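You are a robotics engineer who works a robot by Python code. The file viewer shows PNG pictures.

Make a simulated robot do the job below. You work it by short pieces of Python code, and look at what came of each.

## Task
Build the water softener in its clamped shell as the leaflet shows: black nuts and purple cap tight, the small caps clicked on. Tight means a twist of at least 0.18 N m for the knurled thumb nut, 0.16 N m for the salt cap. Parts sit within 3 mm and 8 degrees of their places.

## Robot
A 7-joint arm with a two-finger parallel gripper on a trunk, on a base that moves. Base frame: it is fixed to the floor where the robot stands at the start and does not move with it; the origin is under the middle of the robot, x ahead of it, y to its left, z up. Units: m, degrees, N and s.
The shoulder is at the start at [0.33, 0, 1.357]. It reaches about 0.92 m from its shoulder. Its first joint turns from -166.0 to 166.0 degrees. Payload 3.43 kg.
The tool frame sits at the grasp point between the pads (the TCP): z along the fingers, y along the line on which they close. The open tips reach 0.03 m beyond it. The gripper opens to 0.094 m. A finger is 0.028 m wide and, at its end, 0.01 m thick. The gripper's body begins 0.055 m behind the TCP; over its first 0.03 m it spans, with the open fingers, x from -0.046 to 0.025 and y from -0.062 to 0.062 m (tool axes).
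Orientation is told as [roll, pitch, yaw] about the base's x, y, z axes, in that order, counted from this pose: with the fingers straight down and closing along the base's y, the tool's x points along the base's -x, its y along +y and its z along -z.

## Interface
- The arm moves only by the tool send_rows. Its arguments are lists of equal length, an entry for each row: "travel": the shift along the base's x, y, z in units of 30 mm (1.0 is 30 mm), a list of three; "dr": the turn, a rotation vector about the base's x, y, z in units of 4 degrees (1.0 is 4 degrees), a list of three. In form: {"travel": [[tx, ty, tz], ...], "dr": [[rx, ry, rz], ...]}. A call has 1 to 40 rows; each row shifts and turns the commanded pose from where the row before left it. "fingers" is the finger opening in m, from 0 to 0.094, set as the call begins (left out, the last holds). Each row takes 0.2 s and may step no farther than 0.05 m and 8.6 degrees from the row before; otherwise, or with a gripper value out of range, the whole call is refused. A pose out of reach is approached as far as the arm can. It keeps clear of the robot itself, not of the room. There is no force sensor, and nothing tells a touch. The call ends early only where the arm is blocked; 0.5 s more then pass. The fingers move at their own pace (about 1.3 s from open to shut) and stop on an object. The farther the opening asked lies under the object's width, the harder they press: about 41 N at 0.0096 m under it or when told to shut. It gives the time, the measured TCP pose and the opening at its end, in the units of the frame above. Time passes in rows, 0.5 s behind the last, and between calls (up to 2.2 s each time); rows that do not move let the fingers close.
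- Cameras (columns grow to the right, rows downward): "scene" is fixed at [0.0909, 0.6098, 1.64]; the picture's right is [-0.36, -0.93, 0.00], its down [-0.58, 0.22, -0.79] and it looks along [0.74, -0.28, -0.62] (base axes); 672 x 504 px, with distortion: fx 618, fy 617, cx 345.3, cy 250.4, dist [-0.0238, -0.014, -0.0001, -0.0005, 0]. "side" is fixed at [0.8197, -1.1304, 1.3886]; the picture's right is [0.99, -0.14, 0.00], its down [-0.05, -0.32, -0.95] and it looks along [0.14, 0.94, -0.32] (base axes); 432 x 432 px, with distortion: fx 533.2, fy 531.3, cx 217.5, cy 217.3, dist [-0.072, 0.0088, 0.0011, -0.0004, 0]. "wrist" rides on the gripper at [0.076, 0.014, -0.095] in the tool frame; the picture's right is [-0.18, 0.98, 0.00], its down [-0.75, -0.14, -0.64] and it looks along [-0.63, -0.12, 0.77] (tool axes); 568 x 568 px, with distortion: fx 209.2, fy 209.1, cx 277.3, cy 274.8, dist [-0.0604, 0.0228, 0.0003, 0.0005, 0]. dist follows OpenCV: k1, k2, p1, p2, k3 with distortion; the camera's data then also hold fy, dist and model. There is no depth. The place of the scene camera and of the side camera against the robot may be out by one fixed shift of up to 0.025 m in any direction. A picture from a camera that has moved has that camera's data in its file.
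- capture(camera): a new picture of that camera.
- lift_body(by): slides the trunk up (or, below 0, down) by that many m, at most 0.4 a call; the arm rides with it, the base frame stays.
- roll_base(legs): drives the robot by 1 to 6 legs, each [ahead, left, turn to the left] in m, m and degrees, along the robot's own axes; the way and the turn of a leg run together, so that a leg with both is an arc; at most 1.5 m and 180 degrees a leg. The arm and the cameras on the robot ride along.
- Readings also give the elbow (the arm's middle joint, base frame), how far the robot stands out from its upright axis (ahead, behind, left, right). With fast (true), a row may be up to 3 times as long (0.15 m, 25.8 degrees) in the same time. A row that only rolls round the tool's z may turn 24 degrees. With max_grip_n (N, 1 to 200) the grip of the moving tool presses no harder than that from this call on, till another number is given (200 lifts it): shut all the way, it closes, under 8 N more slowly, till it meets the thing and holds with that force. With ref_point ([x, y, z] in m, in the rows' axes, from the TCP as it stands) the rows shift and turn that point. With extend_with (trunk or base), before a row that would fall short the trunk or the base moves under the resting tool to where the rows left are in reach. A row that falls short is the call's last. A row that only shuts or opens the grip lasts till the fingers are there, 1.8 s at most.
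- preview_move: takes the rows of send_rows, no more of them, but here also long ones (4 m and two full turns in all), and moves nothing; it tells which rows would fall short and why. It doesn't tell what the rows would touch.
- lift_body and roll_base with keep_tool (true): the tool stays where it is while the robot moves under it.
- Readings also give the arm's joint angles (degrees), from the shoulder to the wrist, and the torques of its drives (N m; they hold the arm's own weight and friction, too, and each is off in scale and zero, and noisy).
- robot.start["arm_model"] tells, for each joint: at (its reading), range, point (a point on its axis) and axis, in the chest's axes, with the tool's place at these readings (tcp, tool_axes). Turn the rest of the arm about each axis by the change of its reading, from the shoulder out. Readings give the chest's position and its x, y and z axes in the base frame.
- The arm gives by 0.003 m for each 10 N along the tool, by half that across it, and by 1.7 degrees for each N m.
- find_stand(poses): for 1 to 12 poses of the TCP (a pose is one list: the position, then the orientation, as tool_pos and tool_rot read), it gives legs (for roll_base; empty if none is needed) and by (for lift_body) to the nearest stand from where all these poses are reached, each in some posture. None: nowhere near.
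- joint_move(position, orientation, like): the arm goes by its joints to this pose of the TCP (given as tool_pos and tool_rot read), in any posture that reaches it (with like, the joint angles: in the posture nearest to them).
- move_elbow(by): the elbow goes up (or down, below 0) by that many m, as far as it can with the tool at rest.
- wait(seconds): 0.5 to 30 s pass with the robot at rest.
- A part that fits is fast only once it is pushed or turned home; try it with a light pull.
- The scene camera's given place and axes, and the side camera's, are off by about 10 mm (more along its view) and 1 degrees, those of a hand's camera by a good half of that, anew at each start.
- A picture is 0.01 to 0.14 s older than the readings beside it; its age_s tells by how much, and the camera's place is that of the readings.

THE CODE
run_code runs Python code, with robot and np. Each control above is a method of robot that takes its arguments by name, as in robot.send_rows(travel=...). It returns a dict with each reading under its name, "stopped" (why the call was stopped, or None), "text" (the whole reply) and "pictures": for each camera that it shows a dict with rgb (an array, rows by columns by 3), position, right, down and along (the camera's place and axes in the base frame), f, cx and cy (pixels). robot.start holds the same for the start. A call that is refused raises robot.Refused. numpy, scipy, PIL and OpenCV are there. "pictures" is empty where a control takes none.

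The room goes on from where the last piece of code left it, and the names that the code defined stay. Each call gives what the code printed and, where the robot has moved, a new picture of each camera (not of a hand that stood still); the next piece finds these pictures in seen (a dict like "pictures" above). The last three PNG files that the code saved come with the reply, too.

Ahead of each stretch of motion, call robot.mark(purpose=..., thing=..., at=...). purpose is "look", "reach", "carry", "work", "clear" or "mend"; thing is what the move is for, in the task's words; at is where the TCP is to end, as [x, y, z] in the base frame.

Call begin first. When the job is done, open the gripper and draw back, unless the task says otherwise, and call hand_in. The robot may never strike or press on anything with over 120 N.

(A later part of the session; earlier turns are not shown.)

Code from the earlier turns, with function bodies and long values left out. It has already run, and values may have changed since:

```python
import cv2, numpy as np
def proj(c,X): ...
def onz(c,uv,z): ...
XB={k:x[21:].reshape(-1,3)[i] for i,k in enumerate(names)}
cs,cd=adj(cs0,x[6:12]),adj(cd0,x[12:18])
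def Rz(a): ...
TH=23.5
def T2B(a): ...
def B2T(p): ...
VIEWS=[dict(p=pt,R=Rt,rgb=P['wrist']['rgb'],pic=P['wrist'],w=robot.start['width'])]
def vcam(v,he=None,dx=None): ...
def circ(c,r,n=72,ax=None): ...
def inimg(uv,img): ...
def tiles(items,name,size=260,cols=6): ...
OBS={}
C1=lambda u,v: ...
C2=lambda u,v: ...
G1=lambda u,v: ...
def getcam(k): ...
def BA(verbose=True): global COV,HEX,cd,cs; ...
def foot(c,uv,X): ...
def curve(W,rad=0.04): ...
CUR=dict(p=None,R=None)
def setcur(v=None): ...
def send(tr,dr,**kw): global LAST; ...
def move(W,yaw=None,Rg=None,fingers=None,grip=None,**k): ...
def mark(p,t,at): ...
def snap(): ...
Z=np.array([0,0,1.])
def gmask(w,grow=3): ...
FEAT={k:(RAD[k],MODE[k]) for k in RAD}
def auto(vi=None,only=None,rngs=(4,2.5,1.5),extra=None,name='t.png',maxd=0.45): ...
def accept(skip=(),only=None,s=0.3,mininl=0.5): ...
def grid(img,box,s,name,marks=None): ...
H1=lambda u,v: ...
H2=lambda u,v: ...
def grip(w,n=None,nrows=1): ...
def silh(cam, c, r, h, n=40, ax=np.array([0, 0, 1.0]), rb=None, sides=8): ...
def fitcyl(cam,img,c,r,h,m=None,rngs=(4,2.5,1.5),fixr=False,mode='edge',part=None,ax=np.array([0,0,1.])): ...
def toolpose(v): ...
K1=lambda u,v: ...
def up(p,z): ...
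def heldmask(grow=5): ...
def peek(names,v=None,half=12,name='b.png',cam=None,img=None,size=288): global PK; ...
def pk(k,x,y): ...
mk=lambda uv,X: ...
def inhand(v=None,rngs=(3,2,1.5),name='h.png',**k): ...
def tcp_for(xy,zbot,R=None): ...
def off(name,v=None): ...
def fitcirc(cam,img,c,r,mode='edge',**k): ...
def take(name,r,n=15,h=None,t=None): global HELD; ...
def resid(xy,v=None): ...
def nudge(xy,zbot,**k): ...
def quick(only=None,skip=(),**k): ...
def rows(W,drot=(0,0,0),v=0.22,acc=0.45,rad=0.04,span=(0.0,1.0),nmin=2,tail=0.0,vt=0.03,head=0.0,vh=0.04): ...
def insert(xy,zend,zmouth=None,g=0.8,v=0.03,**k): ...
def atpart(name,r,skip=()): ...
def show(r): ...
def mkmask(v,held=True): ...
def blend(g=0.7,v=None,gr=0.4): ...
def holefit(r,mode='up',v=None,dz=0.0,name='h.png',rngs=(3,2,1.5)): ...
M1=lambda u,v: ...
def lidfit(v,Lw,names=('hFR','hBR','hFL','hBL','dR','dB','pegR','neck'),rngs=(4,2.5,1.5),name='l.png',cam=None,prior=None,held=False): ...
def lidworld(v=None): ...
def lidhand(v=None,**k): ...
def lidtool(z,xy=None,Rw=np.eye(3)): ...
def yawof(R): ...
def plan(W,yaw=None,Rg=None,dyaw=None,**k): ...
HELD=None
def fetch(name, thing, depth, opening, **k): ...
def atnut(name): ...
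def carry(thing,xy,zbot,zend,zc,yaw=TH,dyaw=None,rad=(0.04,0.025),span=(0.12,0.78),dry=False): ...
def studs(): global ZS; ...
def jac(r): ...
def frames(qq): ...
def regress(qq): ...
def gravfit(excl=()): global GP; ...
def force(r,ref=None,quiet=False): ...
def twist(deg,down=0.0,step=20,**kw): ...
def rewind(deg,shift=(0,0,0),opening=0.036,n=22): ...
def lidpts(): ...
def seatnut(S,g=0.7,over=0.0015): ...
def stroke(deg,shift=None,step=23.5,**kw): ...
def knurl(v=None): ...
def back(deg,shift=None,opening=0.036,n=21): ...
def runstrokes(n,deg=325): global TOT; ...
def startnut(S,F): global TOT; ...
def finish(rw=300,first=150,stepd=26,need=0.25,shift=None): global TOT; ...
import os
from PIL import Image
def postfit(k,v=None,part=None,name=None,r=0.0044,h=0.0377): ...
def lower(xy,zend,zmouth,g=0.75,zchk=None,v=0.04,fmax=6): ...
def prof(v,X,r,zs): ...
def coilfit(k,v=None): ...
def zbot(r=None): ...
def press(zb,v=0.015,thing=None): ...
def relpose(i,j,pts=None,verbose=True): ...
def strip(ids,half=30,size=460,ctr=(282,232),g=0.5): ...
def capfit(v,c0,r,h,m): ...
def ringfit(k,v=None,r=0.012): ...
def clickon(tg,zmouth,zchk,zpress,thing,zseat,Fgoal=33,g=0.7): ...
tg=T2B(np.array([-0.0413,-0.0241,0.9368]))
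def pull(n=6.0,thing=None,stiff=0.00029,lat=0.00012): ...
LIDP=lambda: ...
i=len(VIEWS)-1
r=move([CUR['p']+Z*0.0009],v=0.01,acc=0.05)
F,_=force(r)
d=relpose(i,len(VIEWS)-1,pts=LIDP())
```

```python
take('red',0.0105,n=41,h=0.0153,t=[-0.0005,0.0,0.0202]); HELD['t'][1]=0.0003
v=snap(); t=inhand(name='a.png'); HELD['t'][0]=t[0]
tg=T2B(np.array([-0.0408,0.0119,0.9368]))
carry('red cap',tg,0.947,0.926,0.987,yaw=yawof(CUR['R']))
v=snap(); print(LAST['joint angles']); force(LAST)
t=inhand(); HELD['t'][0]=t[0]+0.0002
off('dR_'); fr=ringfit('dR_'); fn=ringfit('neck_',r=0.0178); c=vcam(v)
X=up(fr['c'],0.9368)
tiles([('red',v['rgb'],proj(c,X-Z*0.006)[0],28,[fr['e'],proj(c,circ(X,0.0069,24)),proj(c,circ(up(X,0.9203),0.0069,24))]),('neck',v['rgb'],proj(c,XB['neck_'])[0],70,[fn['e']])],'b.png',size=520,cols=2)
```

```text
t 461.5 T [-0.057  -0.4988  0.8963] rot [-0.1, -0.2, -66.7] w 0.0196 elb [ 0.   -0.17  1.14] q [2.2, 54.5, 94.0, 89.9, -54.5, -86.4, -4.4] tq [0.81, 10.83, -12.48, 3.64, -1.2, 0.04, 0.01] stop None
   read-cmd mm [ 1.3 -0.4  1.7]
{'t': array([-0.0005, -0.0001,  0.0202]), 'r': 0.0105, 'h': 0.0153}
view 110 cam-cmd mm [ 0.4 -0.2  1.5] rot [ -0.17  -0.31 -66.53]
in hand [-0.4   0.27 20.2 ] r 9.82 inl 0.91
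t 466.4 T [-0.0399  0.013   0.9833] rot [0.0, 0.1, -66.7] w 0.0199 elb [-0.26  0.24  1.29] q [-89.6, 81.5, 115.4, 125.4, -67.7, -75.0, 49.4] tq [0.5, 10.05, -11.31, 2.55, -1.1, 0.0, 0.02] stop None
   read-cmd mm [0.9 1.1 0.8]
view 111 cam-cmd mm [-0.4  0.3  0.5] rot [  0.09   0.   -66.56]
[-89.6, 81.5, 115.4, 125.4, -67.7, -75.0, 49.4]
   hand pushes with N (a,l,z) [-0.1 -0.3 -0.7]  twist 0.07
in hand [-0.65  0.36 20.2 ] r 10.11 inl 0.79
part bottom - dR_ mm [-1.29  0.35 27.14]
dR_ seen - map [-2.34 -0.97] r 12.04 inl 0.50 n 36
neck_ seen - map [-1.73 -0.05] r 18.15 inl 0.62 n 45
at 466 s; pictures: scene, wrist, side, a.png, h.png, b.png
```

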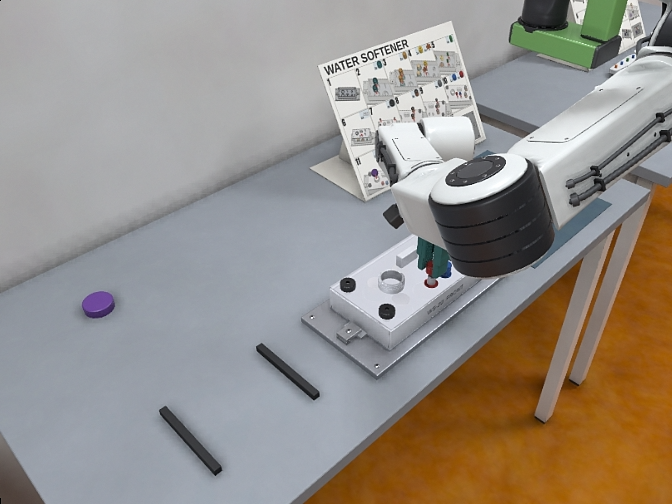

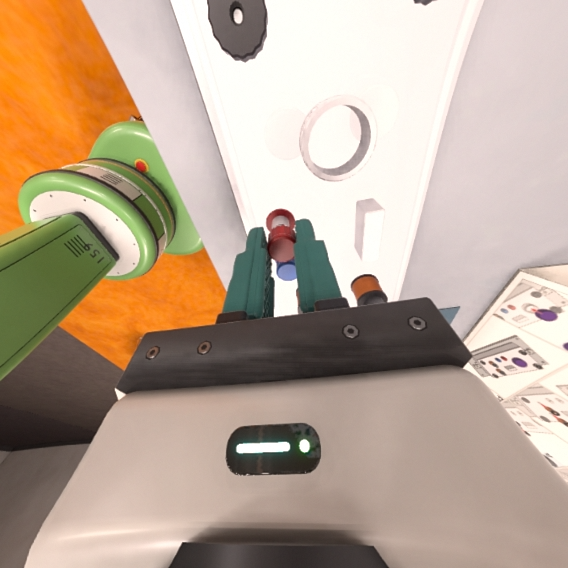

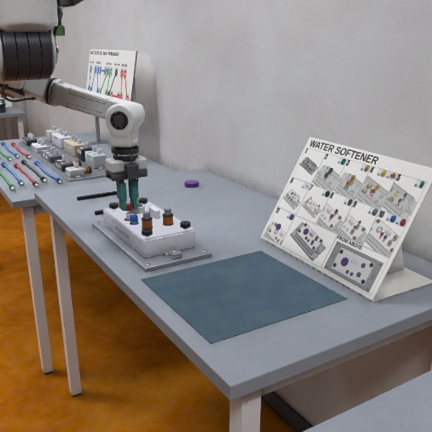

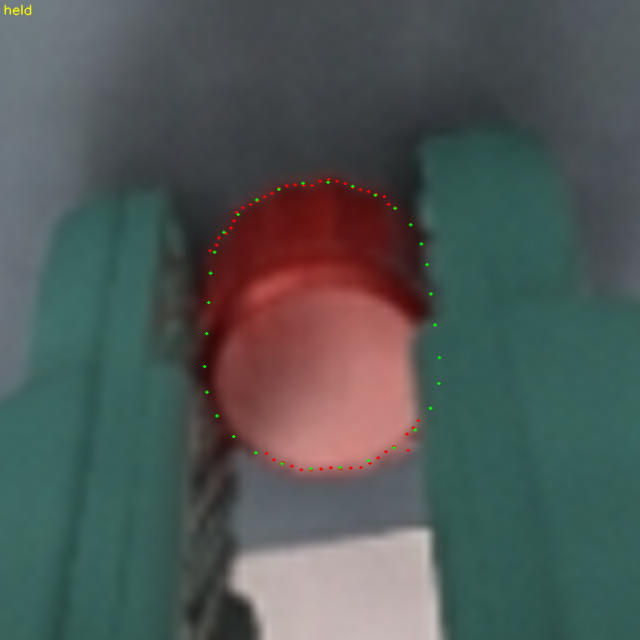

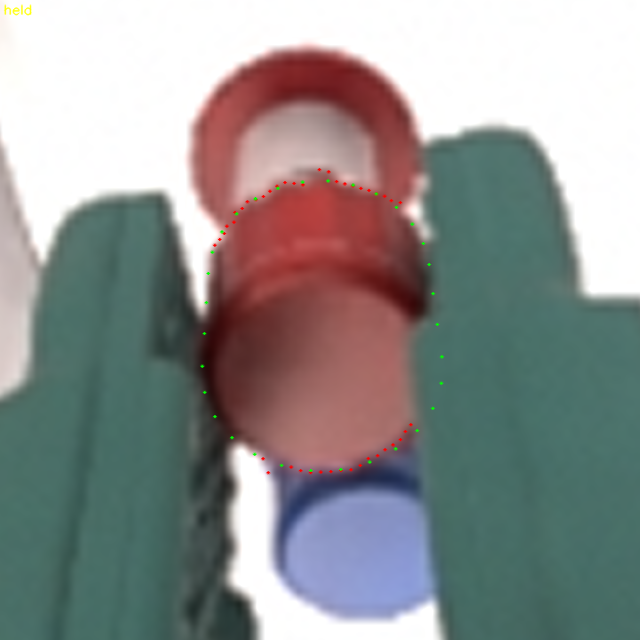

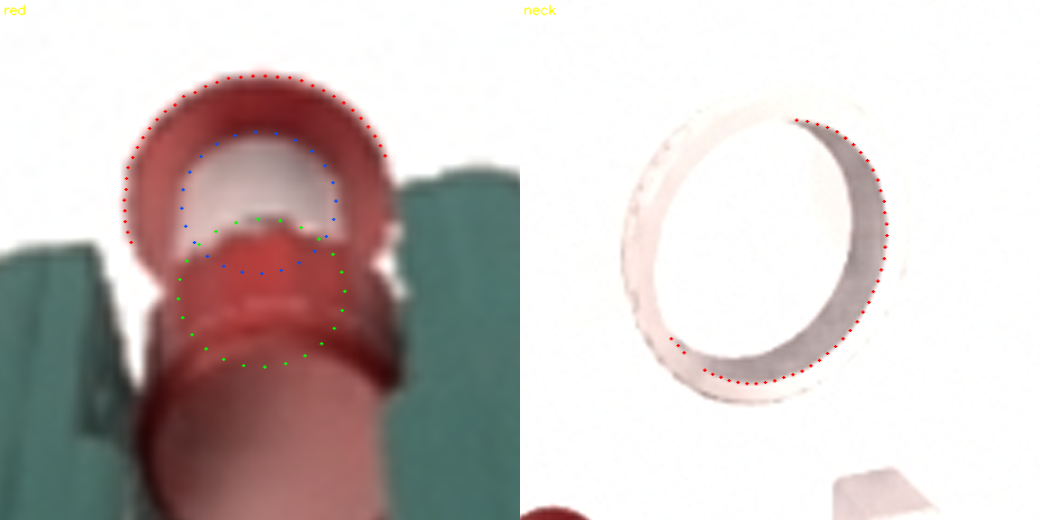

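```python
tg=up(XB['dR_']+Rz(TH)@np.array([-0.0022,-0.0009,0]),0.9368)
F=clickon(tg,0.9368,0.9315,0.9158,'red cap',0.926)
v=snap(); inhand(name=None); off('dR_'); ringfit('dR_')
if F is not None and F[2]<-25 and zbot()<0.9295:
    F,i=pull(7.5,'red cap')
    LIDP2=[XB[k] for k in ['hdA_','hdB_','hdC_','hdD_']]+[q for k,rr,zz in [('post1_',0.0138,0.9203),('SFL',0.013,0.9365),('neck_',0.0195,0.9384),('neck_',0.0178,0.9203)] for q in circ(up(XB[k],zz),rr,9)[:8]]
    d=relpose(i,len(VIEWS)-1,pts=LIDP2); strip([107,i,len(VIEWS)-1],g=0.8)
```

```text
hand pushes with N (a,l,z) [-0.1 -0.3 -0.7]  twist 0.07
t 468.0 T [-0.0419  0.0103  0.9665] rot [0.0, 0.3, -66.6] w 0.0199 elb [-0.26  0.24  1.28] q [-89.5, 80.1, 117.1, 124.4, -65.5, -74.2, 49.3] tq [0.71, 9.88, -10.24, 2.58, -1.56, 0.08, 0.01] stop None
   read-cmd mm [ 0.8 -1.  -0.5]
   hand pushes with N (a,l,z) [-1.3 -2.1 -1.6]  twist 0.07
zbot 0.931
t 469.5 T [-0.0405  0.012   0.9629] rot [-0.1, 0.4, -66.6] w 0.0198 elb [-0.26  0.24  1.27] q [-89.3, 79.6, 117.5, 123.7, -65.0, -74.0, 49.4] tq [1.77, 5.86, -0.93, 0.62, 0.12, 0.98, 0.01] stop None
   read-cmd mm [ 1.3  0.7 11.6]
   hand pushes with N (a,l,z) [  0.4  -6.4 -35. ]  twist 0.07
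zbot 0.9274
view 112 cam-cmd mm [-0.8 -0.3 10.5] rot [ -0.     0.3  -66.48]
in hand [-0.63  0.42 20.2 ] r 10.11 inl 0.93
part bottom - dR_ mm [-2.84 -0.31  5.96]
Traceback (most recent call last):
  File "code134", line 3, in <module>
    v=snap(); inhand(name=None); off('dR_'); ringfit('dR_')
                                             ~~~~~~~^^^^^^^
  File "code129", line 4, in ringfit
    print(k,'seen - map',np.round((f['c']-XB[k])@Rz(TH)*1000,2)[:2],'r %.2f inl %.2f n %d'%(f['r']*1000,f['inl'],len(f['e']))); return f
                                   ~^^^^^
TypeError: 'NoneType' object is not subscriptable
at 470 s; pictures: scene, wrist, side
```

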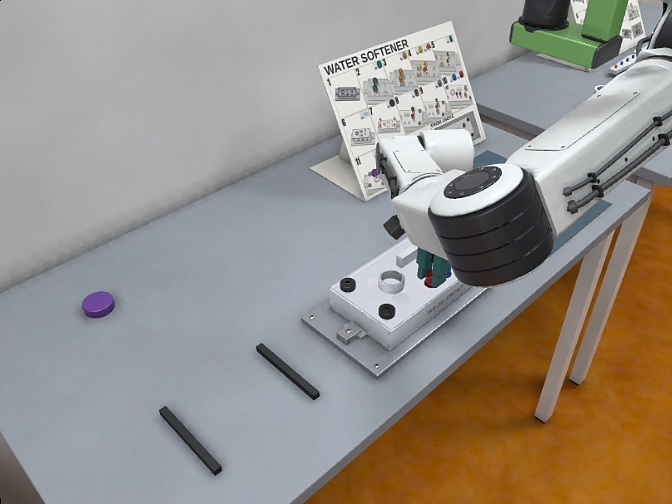

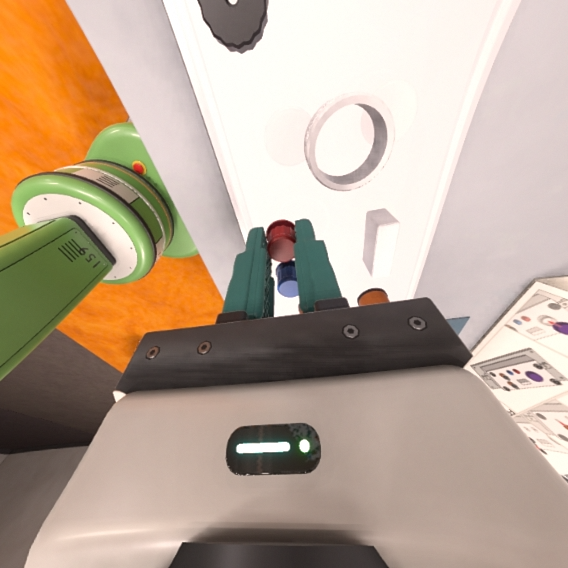

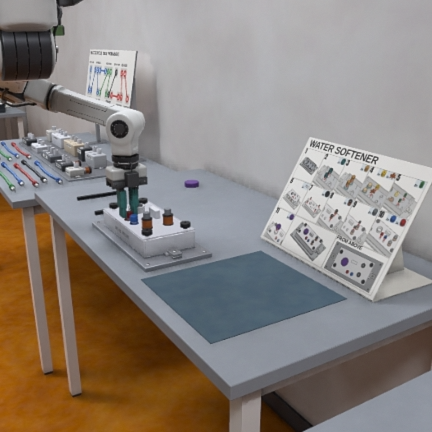

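```python
F,i=pull(7.0,'red cap')
LIDP2=[XB[k] for k in ['hdA_','hdB_','hdC_','hdD_']]+[q for k,rr,zz in [('post1_',0.0138,0.9203),('SFL',0.013,0.9365),('neck_',0.0195,0.9384),('neck_',0.0178,0.9203)] for q in circ(up(XB[k],zz),rr,9)[:8]]
d=relpose(i,len(VIEWS)-1,pts=LIDP2); strip([107,i,len(VIEWS)-1],g=0.8)
```

```text
t 470.7 T [-0.0405  0.012   0.9629] rot [-0.1, 0.3, -66.6] w 0.0197 elb [-0.26  0.24  1.27] q [-89.5, 79.8, 117.5, 123.9, -65.1, -73.9, 49.5] tq [0.52, 10.4, -12.35, 4.81, -2.41, -0.09, -0.12] stop None
   read-cmd mm [ 1.7 -0.  -0.8]
   hand pushes with N (a,l,z) [-2.8 -2.7  8.4]  twist -0.06
   cmd z 0.9637
view 113 cam-cmd mm [-0.5 -1.  -1.9] rot [  0.     0.22 -66.52]
112 -> 113 n 24 rms 0.12 tips moved mm [ 0.01 -0.   -0.02] turn [-0.1  -0.02 -0.02]
107 [132, 169, 234, 253, 253, 253, 253, 253, 253, 253, 253, 253, 253, 253, 254, 253, 253, 254, 255, 184, 93, 57, 43, 41, 40, 50, 81, 88, 88, 90, 91, 92, 94, 95, 102, 92, 82, 91, 92, 90, 89, 92, 91, 93, 95, 98, 99, 100, 100, 102, 105, 106, 110, 112, 118, 122, 125, 130, 132, 134, 134, 130, 161, 255]
112 [247, 248, 247, 248, 247, 247, 248, 248, 248, 248, 248, 248, 247, 247, 247, 248, 248, 248, 247, 195, 98, 53, 42, 42, 42, 59, 84, 83, 83, 84, 84, 83, 84, 93, 86, 78, 74, 83, 82, 82, 82, 83, 83, 83, 85, 88, 88, 91, 92, 97, 101, 103, 107, 112, 116, 118, 120, 122, 122, 124, 124, 109, 120, 57]
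113 [255, 254, 254, 255, 255, 255, 254, 255, 255, 255, 255, 255, 255, 255, 255, 255, 254, 254, 254, 201, 102, 56, 45, 45, 45, 61, 89, 90, 90, 90, 92, 90, 92, 102, 94, 84, 78, 87, 85, 86, 87, 88, 88, 90, 91, 94, 95, 96, 99, 104, 107, 110, 114, 119, 122, 124, 126, 127, 128, 132, 131, 116, 129, 69]
at 471 s; pictures: scene, wrist, side, h.png
```

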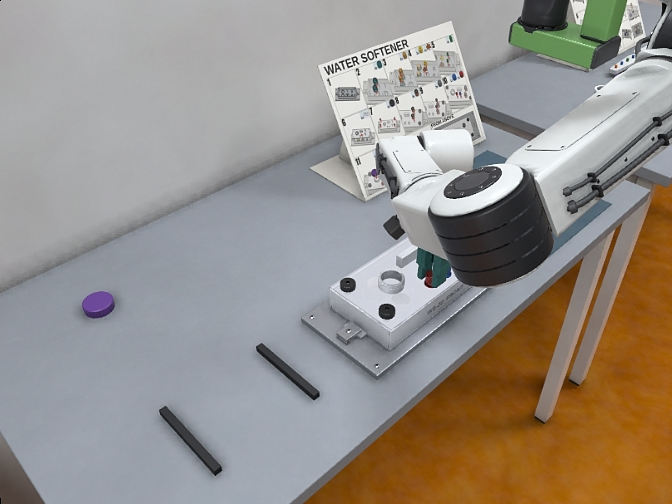

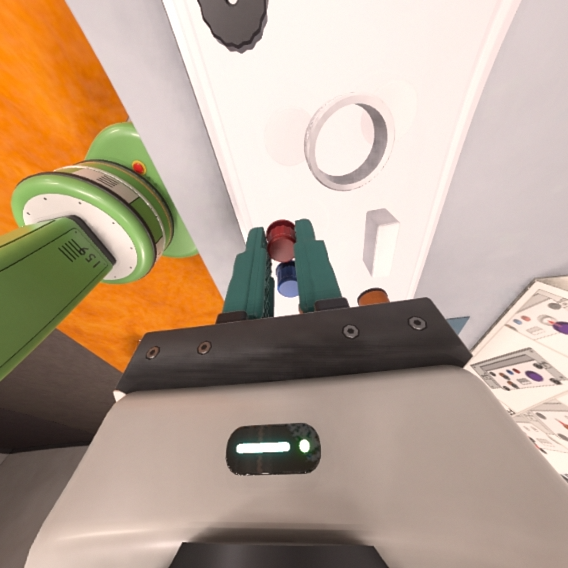

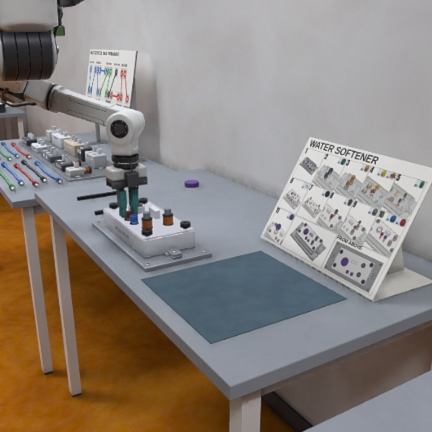

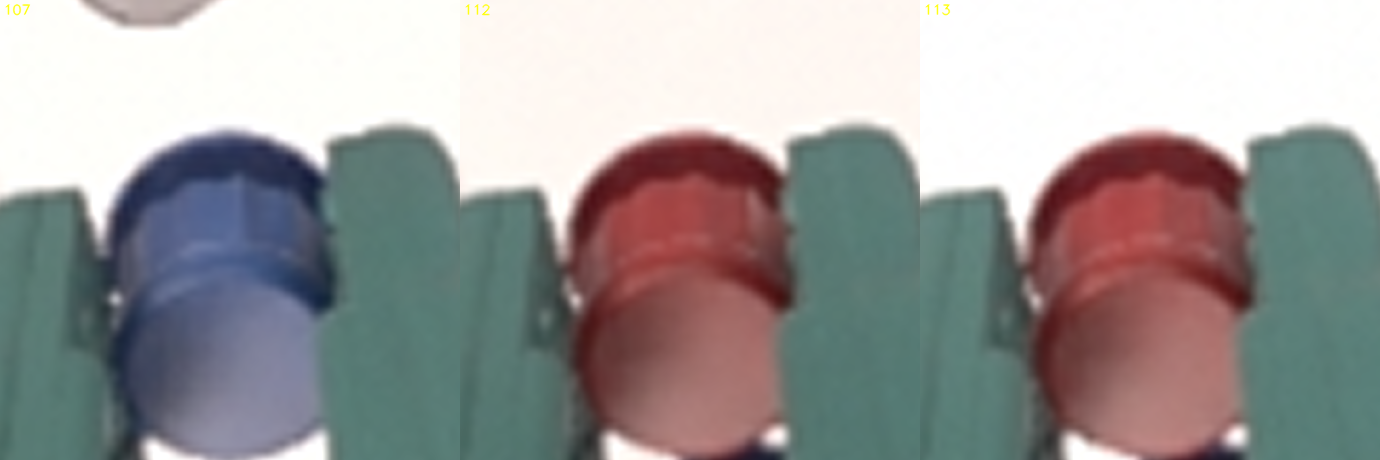

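```python
print(LAST['text'])
print({k:v for k,v in LAST.items() if k not in('pictures','text')})
P=lambda X,z,yaw:[float(X[0]),float(X[1]),z,0,0,yaw]
poses=[P(XB['purple'],0.895,TH),P(XB['purple'],1.03,TH),P(XB['neck_'],0.96,TH),P(XB['neck_'],1.03,TH)]
print(robot.find_stand(poses=poses))
print('scene cam in T',np.round(B2T(np.array([0.0909,0.6098,1.64])),3),'start base',np.round(B2T(np.array([0,0,0.])),3),'base now',np.round(B2T(np.array([0.289,-0.164,0.])),3))
print(robot.start['arm_model'])
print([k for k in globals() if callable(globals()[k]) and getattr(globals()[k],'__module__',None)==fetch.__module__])
```

```text
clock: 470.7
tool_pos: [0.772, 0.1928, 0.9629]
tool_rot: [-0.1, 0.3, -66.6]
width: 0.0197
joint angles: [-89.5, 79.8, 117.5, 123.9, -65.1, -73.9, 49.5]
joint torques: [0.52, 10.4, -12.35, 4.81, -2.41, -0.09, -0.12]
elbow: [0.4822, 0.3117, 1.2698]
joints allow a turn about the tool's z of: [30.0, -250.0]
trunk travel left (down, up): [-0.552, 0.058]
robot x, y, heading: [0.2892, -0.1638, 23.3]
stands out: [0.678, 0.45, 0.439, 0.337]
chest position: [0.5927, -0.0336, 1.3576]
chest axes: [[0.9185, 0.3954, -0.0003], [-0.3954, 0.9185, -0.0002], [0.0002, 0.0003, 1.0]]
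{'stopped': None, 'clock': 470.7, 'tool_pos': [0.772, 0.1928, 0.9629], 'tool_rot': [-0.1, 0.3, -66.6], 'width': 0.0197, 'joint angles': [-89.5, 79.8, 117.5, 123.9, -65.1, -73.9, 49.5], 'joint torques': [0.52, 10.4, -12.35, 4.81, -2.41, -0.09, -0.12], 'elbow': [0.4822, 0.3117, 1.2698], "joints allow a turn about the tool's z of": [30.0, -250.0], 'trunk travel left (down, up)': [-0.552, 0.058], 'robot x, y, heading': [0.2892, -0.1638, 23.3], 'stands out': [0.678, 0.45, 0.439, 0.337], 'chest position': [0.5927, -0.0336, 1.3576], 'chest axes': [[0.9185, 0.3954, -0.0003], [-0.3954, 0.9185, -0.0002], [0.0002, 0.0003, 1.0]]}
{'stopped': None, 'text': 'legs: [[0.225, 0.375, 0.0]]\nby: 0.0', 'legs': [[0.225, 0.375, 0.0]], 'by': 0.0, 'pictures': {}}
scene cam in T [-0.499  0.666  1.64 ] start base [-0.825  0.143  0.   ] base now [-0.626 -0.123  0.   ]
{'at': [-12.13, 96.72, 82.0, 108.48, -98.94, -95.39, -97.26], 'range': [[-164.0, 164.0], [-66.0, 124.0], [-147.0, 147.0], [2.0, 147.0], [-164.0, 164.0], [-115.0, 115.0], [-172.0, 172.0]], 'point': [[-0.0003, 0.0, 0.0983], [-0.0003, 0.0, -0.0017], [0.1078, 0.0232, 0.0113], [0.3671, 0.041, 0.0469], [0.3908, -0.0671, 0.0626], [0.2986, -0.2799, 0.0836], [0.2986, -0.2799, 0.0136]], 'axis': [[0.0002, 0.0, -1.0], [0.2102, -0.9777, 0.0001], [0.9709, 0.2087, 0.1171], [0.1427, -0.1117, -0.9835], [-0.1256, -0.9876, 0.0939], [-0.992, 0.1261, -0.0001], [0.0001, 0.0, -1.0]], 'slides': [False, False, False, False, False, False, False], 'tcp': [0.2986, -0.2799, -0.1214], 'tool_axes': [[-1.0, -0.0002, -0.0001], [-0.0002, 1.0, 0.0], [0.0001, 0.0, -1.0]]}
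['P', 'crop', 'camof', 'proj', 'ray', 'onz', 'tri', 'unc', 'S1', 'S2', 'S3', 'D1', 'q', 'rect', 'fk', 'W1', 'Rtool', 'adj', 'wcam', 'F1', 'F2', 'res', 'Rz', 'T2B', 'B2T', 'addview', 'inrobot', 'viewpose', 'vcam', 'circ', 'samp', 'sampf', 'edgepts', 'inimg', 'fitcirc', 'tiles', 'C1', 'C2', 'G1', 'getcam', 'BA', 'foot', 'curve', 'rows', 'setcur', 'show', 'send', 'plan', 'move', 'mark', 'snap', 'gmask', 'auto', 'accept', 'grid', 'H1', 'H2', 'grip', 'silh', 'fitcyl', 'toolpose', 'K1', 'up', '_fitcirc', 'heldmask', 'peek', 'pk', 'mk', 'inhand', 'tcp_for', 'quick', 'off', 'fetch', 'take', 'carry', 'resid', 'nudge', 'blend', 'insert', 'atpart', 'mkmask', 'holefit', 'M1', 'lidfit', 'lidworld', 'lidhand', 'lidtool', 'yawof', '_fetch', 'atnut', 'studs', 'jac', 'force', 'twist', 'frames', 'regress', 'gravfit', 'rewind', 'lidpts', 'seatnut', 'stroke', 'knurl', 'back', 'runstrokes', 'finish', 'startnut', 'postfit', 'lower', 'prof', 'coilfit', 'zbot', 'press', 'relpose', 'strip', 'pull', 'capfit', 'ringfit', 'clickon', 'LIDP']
at 471 s; pictures: scene, wrist, side
```

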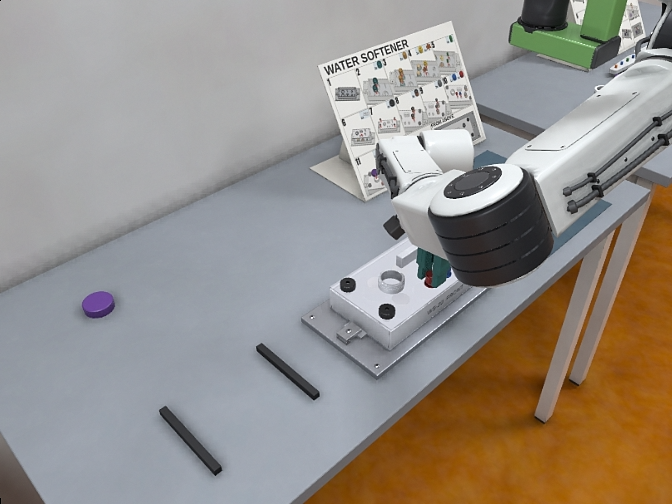

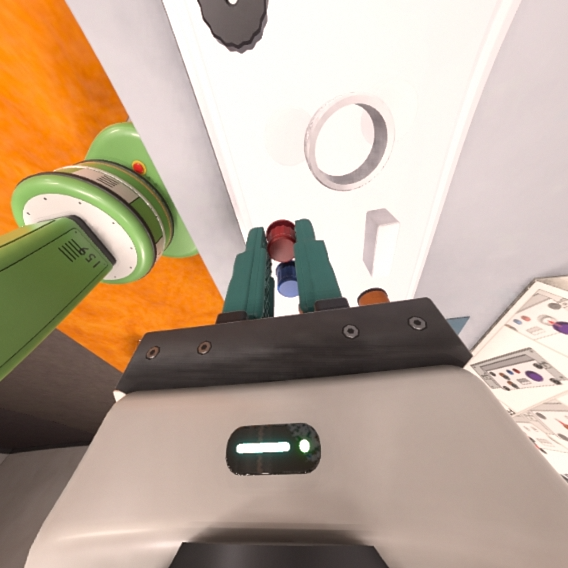

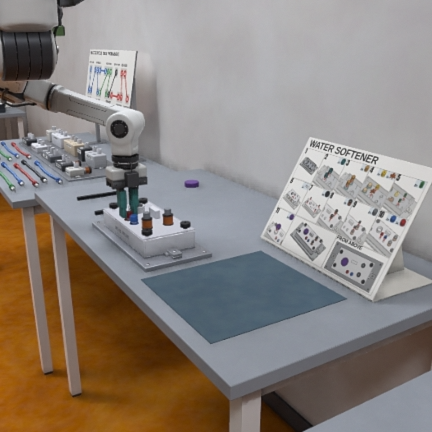

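```python
import re
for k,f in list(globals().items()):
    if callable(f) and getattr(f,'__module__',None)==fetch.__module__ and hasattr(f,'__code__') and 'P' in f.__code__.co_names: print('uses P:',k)
A_,L_=np.meshgrid(np.linspace(-0.95,-0.25,8),np.linspace(0.2,0.66,6)); G=np.array([T2B(np.array([a,l,0.0])) for a,l in zip(A_.ravel(),L_.ravel())])
sc=[]
for i,v in enumerate(VIEWS):
    if 'dx' not in v: continue
    c=vcam(v); d=G-c['C']; fr=(d@c['R'][2])/np.linalg.norm(d,axis=1); u=proj(c,G)
    ok=(fr>0.5)&inimg(u,v['rgb'])&(u[:,1]<300); sc.append((ok.mean(),i))
sc.sort(reverse=True); print(sc[:12])
ims=[]
for s_,i in sc[:6]:
    im=np.array(VIEWS[i]['rgb'],np.uint8).copy(); c=vcam(VIEWS[i]); d=G-c['C']; fr=(d@c['R'][2])/np.linalg.norm(d,axis=1)
    for u in proj(c,G[fr>0.5]): cv2.circle(im,(int(u[0]),int(u[1])),2,(0,0,255),-1)
    ims.append(im[:400])
Image.fromarray(np.vstack([np.hstack(ims[:3]),np.hstack(ims[3:6])])).save('a.png')
print(sorted(os.listdir('pics'))[:10],len(os.listdir('pics')))
im=np.array(robot.start['pictures']['scene']['rgb']); im2=cv2.resize(np.array(robot.start['pictures']['side']['rgb']),(504,504)); im3=cv2.resize(np.array(robot.start['pictures']['wrist']['rgb']),(504,504))
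Image.fromarray(np.hstack([im,im2,im3]).astype(np.uint8)).save('b.png')
```

```text
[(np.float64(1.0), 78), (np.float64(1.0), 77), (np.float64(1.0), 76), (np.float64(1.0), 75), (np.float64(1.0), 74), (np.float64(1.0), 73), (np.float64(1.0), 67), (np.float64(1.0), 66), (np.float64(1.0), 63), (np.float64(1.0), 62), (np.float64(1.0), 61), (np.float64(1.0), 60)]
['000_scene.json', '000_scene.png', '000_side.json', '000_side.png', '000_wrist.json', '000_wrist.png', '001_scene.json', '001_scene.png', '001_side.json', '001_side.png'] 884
at 471 s; pictures: a.png, b.png
```

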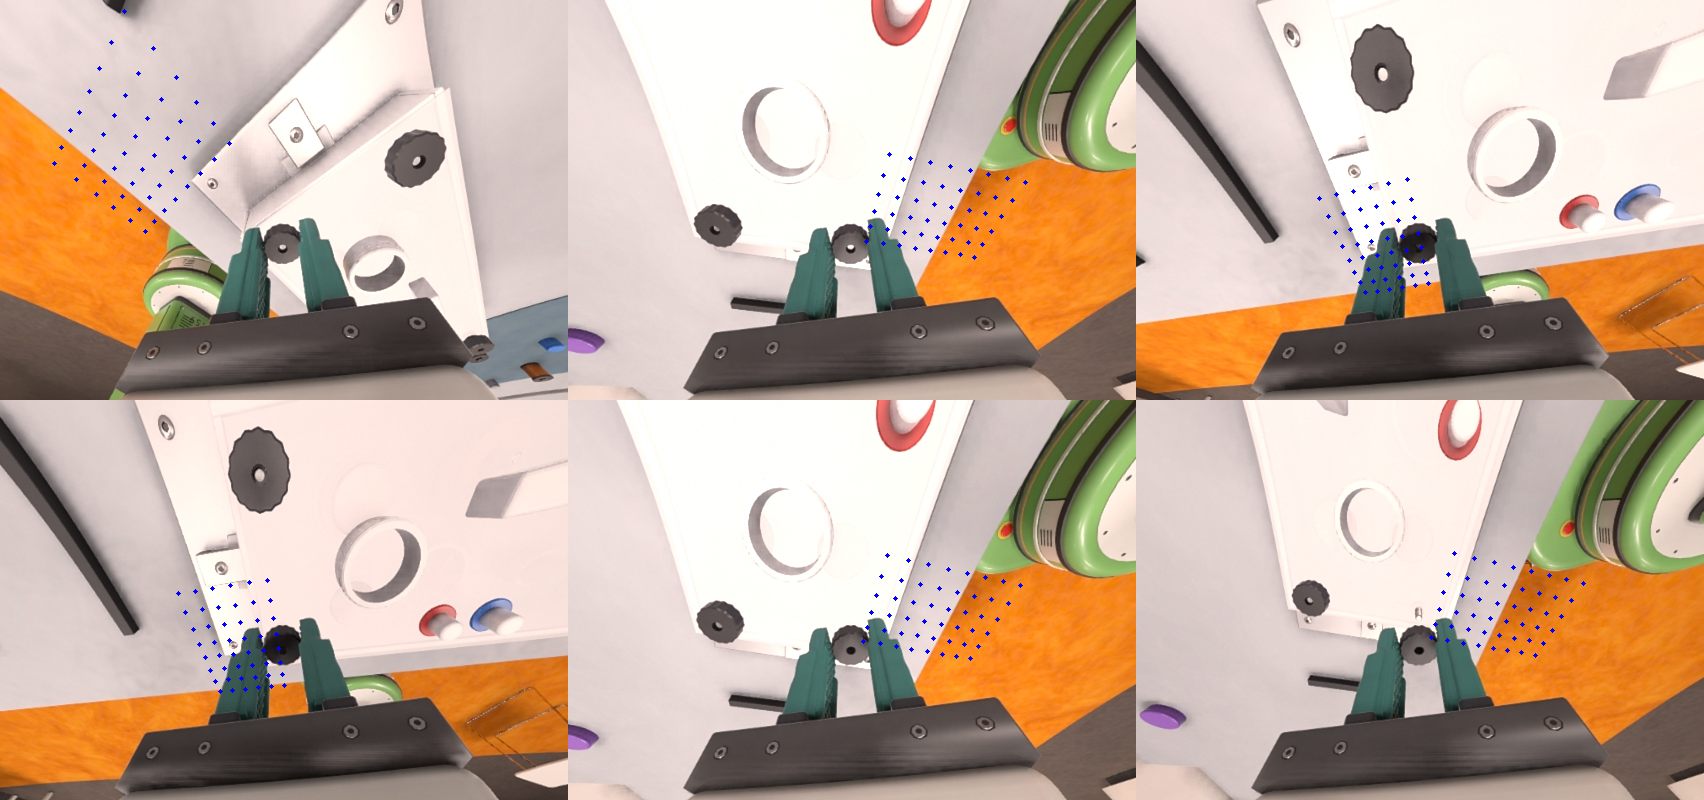

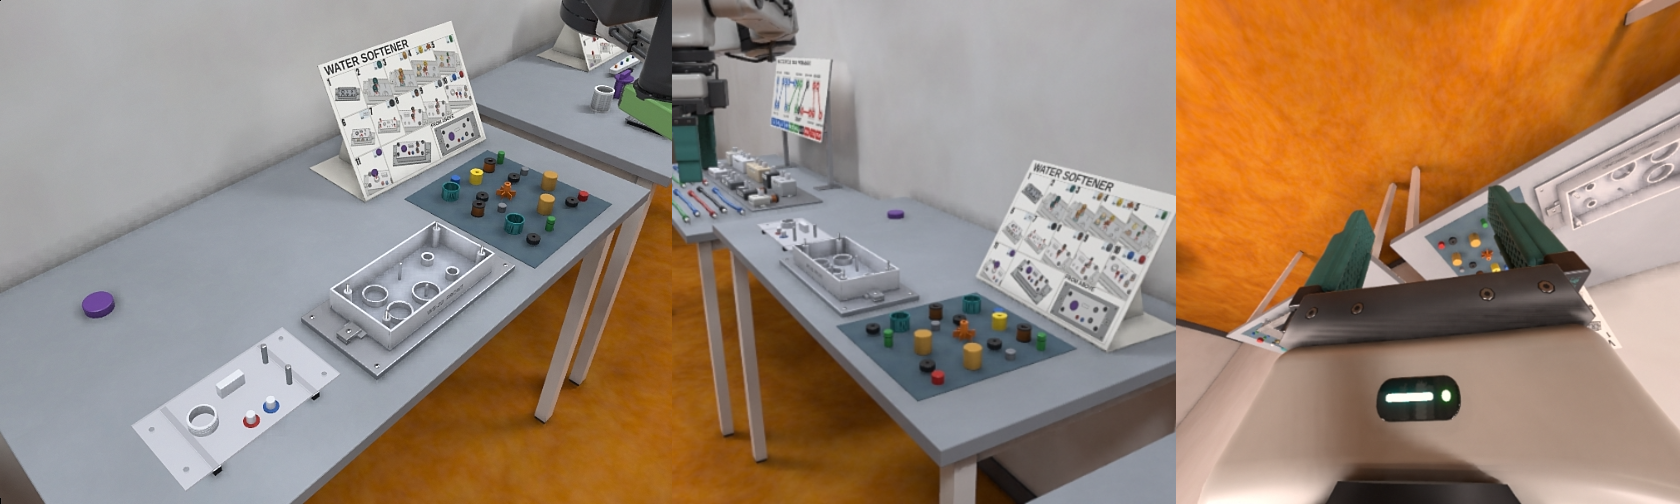

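```python
print([(k[0],np.round(o[0],1),o[1]) for k,o in OBS.items() if k[1]=='purple'])
it=[]
for i in (99,100,85,86):
    v=VIEWS[i]; c=vcam(v); X=XB['purple']; it.append((str(i),v['rgb'],proj(c,X)[0],30,[proj(c,silh(c,X,0.026,0.017))[::3]]))
s=robot.capture(camera='scene')['pictures']['scene']; it.append(('scene',s['rgb'],proj(cs,X)[0],30,[proj(cs,silh(cs,X,0.026,0.017))[::3]]))
s=robot.capture(camera='side')['pictures']['side']; it.append(('side',s['rgb'],proj(cd,X)[0],15,[proj(cd,silh(cd,X,0.026,0.017))[::3]]))
tiles(it,'a.png',size=420,cols=3)
```

```text
[('scene', array([ 97.5, 301. ]), 0.5), ('side', array([191.3, 181.3]), 0.5)]
at 471 s; pictures: a.png
```

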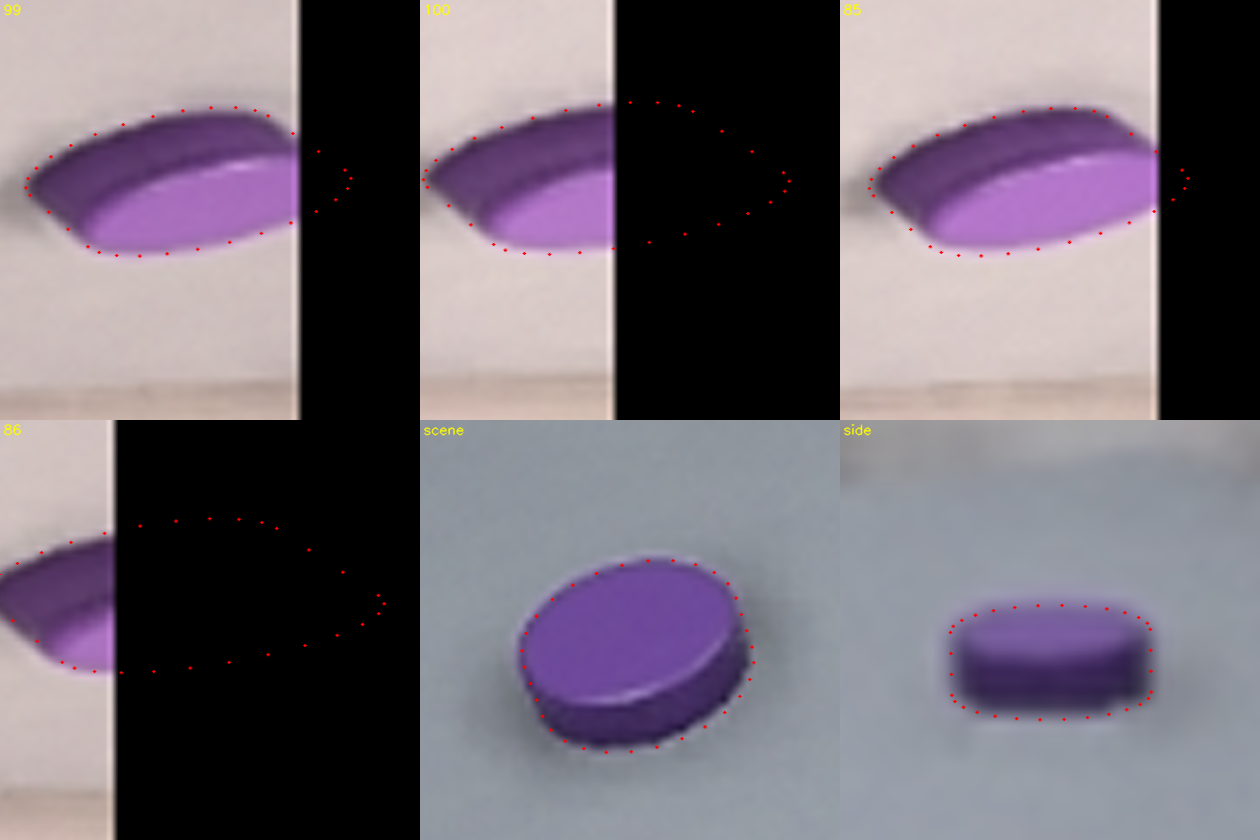

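```python
zc=1.025
mark('clear','red cap',up(CUR['p'],zc)); grip(0.036); HELD=None
r0=move([up(CUR['p'],zc)],v=0.15,acc=0.4)
g=up(XB['purple'],XB['purple'][2]+0.03-0.0105)
mark('reach','purple salt cap',g)
r=robot.roll_base(legs=[[0.12,0.42,0.0]]); LAST=r; print(r['text'])
Rc0,Rc1=np.array(r0['chest axes']).T,np.array(r['chest axes']).T; c0,c1=np.array(r0['chest position']),np.array(r['chest position'])
dy=np.degrees(np.arctan2(Rc1[1,0],Rc1[0,0])-np.arctan2(Rc0[1,0],Rc0[0,0]))
pz=CUR['p'][2]; CUR['p']=c1+Rz(dy)@(CUR['p']-c0); CUR['p'][2]=pz; CUR['R']=Rz(dy)@CUR['R']
show(r); print('dyaw',dy,'read-cmd',np.round((np.array(r['tool_pos'])-CUR['p'])*1000,1),'shoulder T',np.round(B2T(c1),3))
v=snap(); c=vcam(v)
peek(['scBL','clL','scFL','plFL','SBL','SFL','purple','neck_'],half=30)
```

```text
t 471.5 T [-0.0416  0.0108  0.9644] rot [-0.1, 0.3, -66.6] w 0.0361 elb [-0.26  0.24  1.27] q [-89.5, 79.9, 117.4, 124.1, -65.2, -74.1, 49.3] tq [-0.41, 10.78, -10.89, 2.57, -1.15, 0.03, -0.07] stop None
   read-cmd mm [ 1.2 -1.5  0.7]
t 472.7 T [-0.0408  0.0102  1.0266] rot [0.0, 0.3, -66.6] w 0.0361 elb [-0.26  0.24  1.31] q [-90.1, 85.1, 110.3, 129.0, -72.9, -77.7, 48.3] tq [0.38, 9.99, -11.66, 1.58, -1.16, -0.04, 0.02] stop None
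   read-cmd mm [ 2.1 -1.7  1.6]
clock: 476.2
tool_pos: [0.7157, 0.6214, 1.0261]
tool_rot: [-0.1, 0.3, -66.6]
width: 0.0361
joint angles: [-91.4, 82.0, 109.0, 128.8, -71.5, -80.6, 49.7]
joint torques: [0.63, 10.28, -11.45, 1.99, -1.01, -0.17, -0.13]
elbow: [0.4179, 0.7446, 1.2947]
trunk travel left (down, up): [-0.554, 0.056]
robot x, y, heading: [0.2343, 0.263, 23.5]
stands out: [0.676, 0.45, 0.443, 0.345]
chest position: [0.5367, 0.3961, 1.361]
chest axes: [[0.9182, 0.3961, -0.0002], [-0.3961, 0.9182, 0.0001], [0.0002, 0.0, 1.0]]
t 476.2 T [0.0787 0.4275 1.0261] rot [-0.1, 0.3, -66.6] w 0.0361 elb [-0.15  0.66  1.29] q [-91.4, 82.0, 109.0, 128.8, -71.5, -80.6, 49.7] tq [0.63, 10.28, -11.45, 1.99, -1.01, -0.17, -0.13] stop None
dyaw 0.03610679745930253 read-cmd [ 1.3 -1.3  1.1] shoulder T [-0.175  0.292  1.361]
view 114 cam-cmd mm [-0.2 -1.9  0.4] rot [  0.02   0.3  -66.5 ]
at 476 s; pictures: scene, wrist, side, b.png
```

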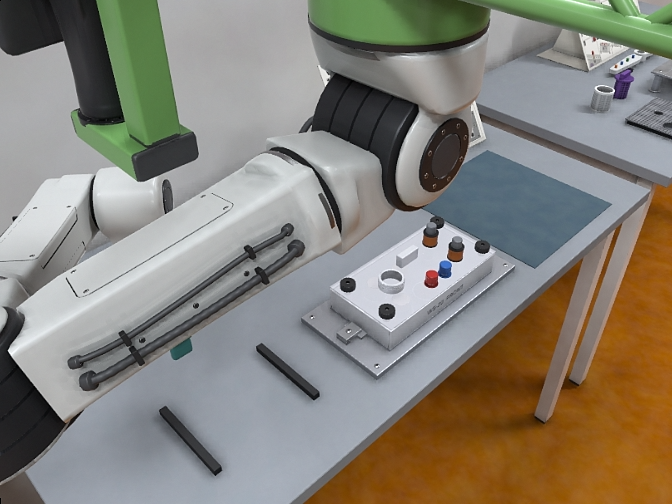

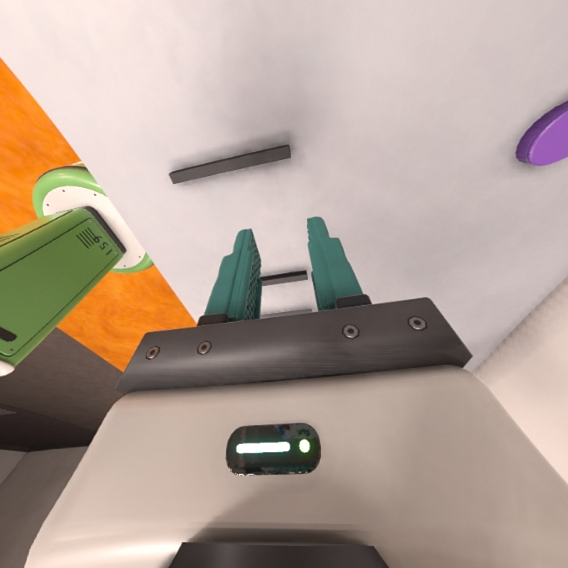

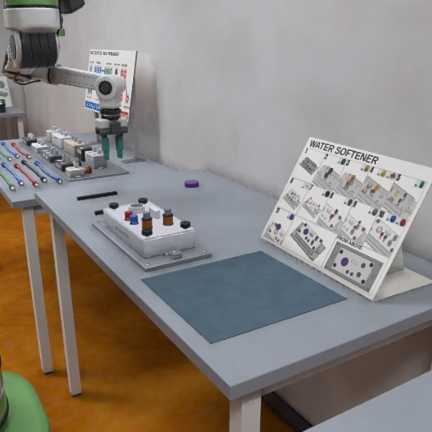

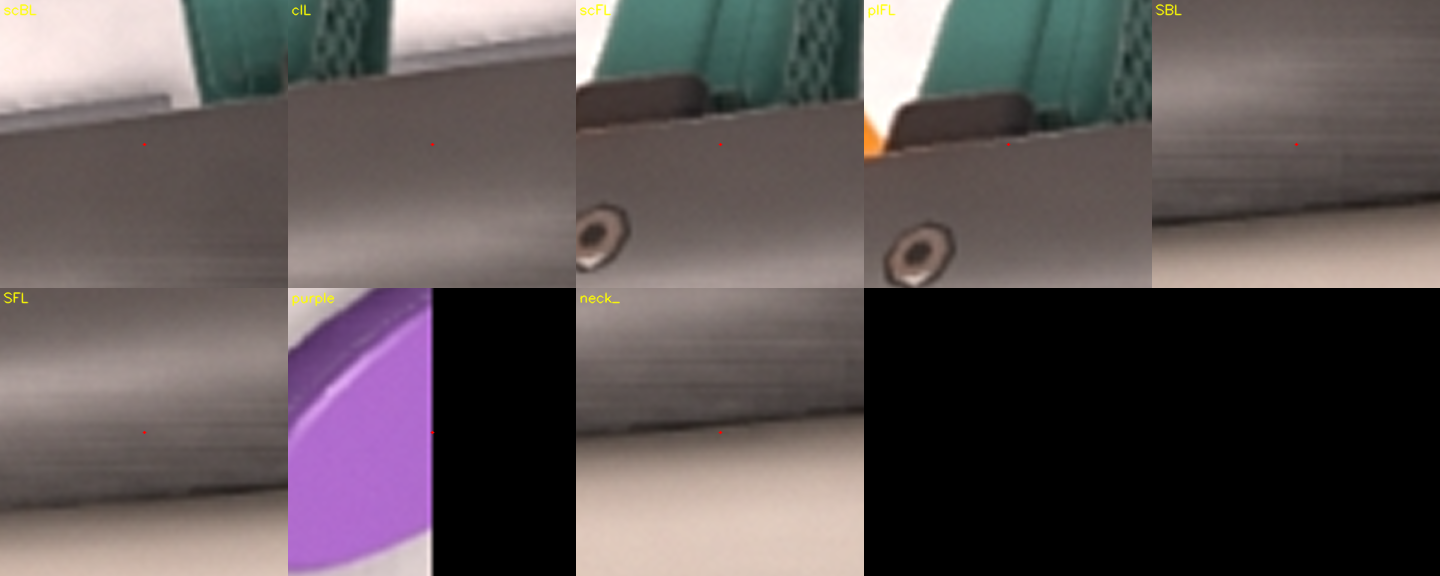

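```python
v=VIEWS[-1]; c=vcam(v); X=XB['purple']
f=fitcyl(c,v['rgb'],X,0.0255,0.016,None,rngs=(5,3,2),fixr=True); print('purple seen-map',np.round((f['c']-X)@Rz(TH)*1000,1),f['inl'])
tiles([('p',v['rgb'],proj(c,X)[0]-[20,0],50,[f['e'],proj(c,silh(c,X,0.0255,0.016))[::2]])],'a.png',size=500)
for u in [(2,292),(150,221),(300,150)]: print('back edge',np.round(B2T(onz(cs,np.array(u,float),0.858)[0]),3))
for u in [(268,406),(305,428)]: print('skirting',np.round(B2T(onz(cd,np.array(u,float),0.0)[0]),3))
g=up(X,X[2]+0.03-0.0105); hv=g+Z*0.028
W=[up(g-Rz(TH)@np.array([0.02,0,0]),0.975),hv]
tr,dr=plan([up(g,0.985),hv],yaw=TH-5,rad=[0.06],span=(0.05,0.8),tail=0.004); print(len(tr)); print(robot.preview_move(travel=tr,dr=dr)['text'])
```

```text
purple seen-map [-0.9  1.5  0. ] 0.9622641509433962
back edge [0.536 0.529 0.858]
back edge [0.539 0.218 0.858]
back edge [ 0.542 -0.203  0.858]
skirting [0.541 0.14  0.   ]
skirting [ 0.582 -0.036 -0.   ]
17
every row is in reach
at 476 s; pictures: scene, wrist, side, a.png
```

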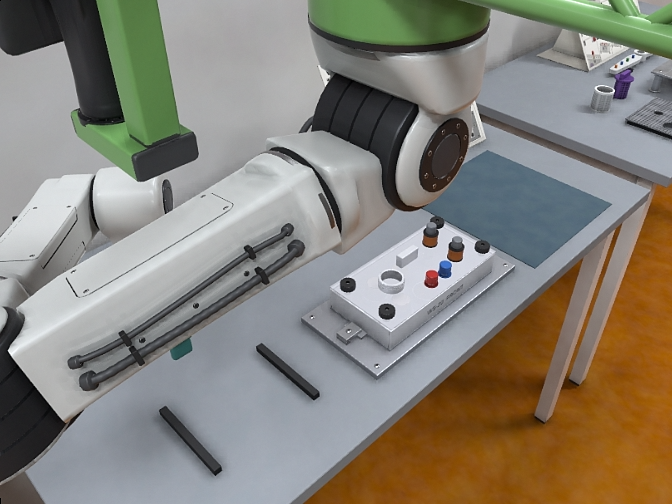

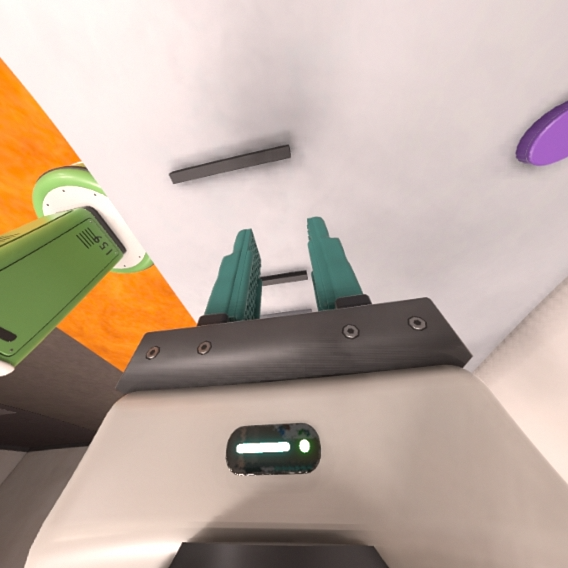

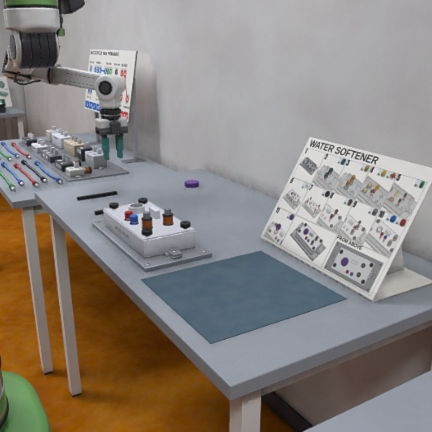

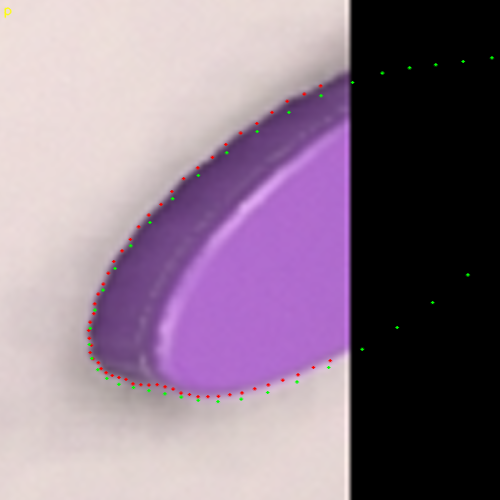

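```python
g=up(f['c'],X[2]+0.03-0.0105); hv=g+Z*0.028
mark('reach','purple salt cap',g)
move([up(g,0.985),hv],yaw=TH-5,fingers=0.070,rad=[0.06],span=(0.05,0.8),tail=0.004)
v=snap(); c=vcam(v); p,R=toolpose(v)
f=fitcyl(c,v['rgb'],up(g,X[2]),0.0255,0.016,gmask(v['w'],5),rngs=(5,3,2,1.5)); print('purple T',np.round(B2T(f['c']),4),'in tool',np.round(R.T@(f['c']-p)*1000,2),'r',f['r'],f['inl'])
tiles([('p',v['rgb'],f['mod'].mean(0),55,[f['e'],f['mod'][::3]]),('p',v['rgb'],f['mod'].mean(0),55,[])],'a.png',size=600)
```

```text
t 479.9 T [0.3681 0.4192 0.9253] rot [-0.1, 0.2, 18.4] w 0.0699 elb [0.07 0.53 1.21] q [-50.7, 66.3, 91.5, 62.8, -69.3, -78.4, -9.6] tq [0.24, 15.13, -13.03, 2.49, -1.09, 0.01, 0.0] stop None
   read-cmd mm [ 1.2 -2.   1.8]
view 115 cam-cmd mm [ 1.2 -3.4 -0.1] rot [-0.11  0.24 18.43]
purple T [0.3677 0.4202 0.876 ] in tool [-0.08  2.32 47.44] r 0.025591471877383178 0.9583333333333334
at 480 s; pictures: scene, wrist, side, a.png
```

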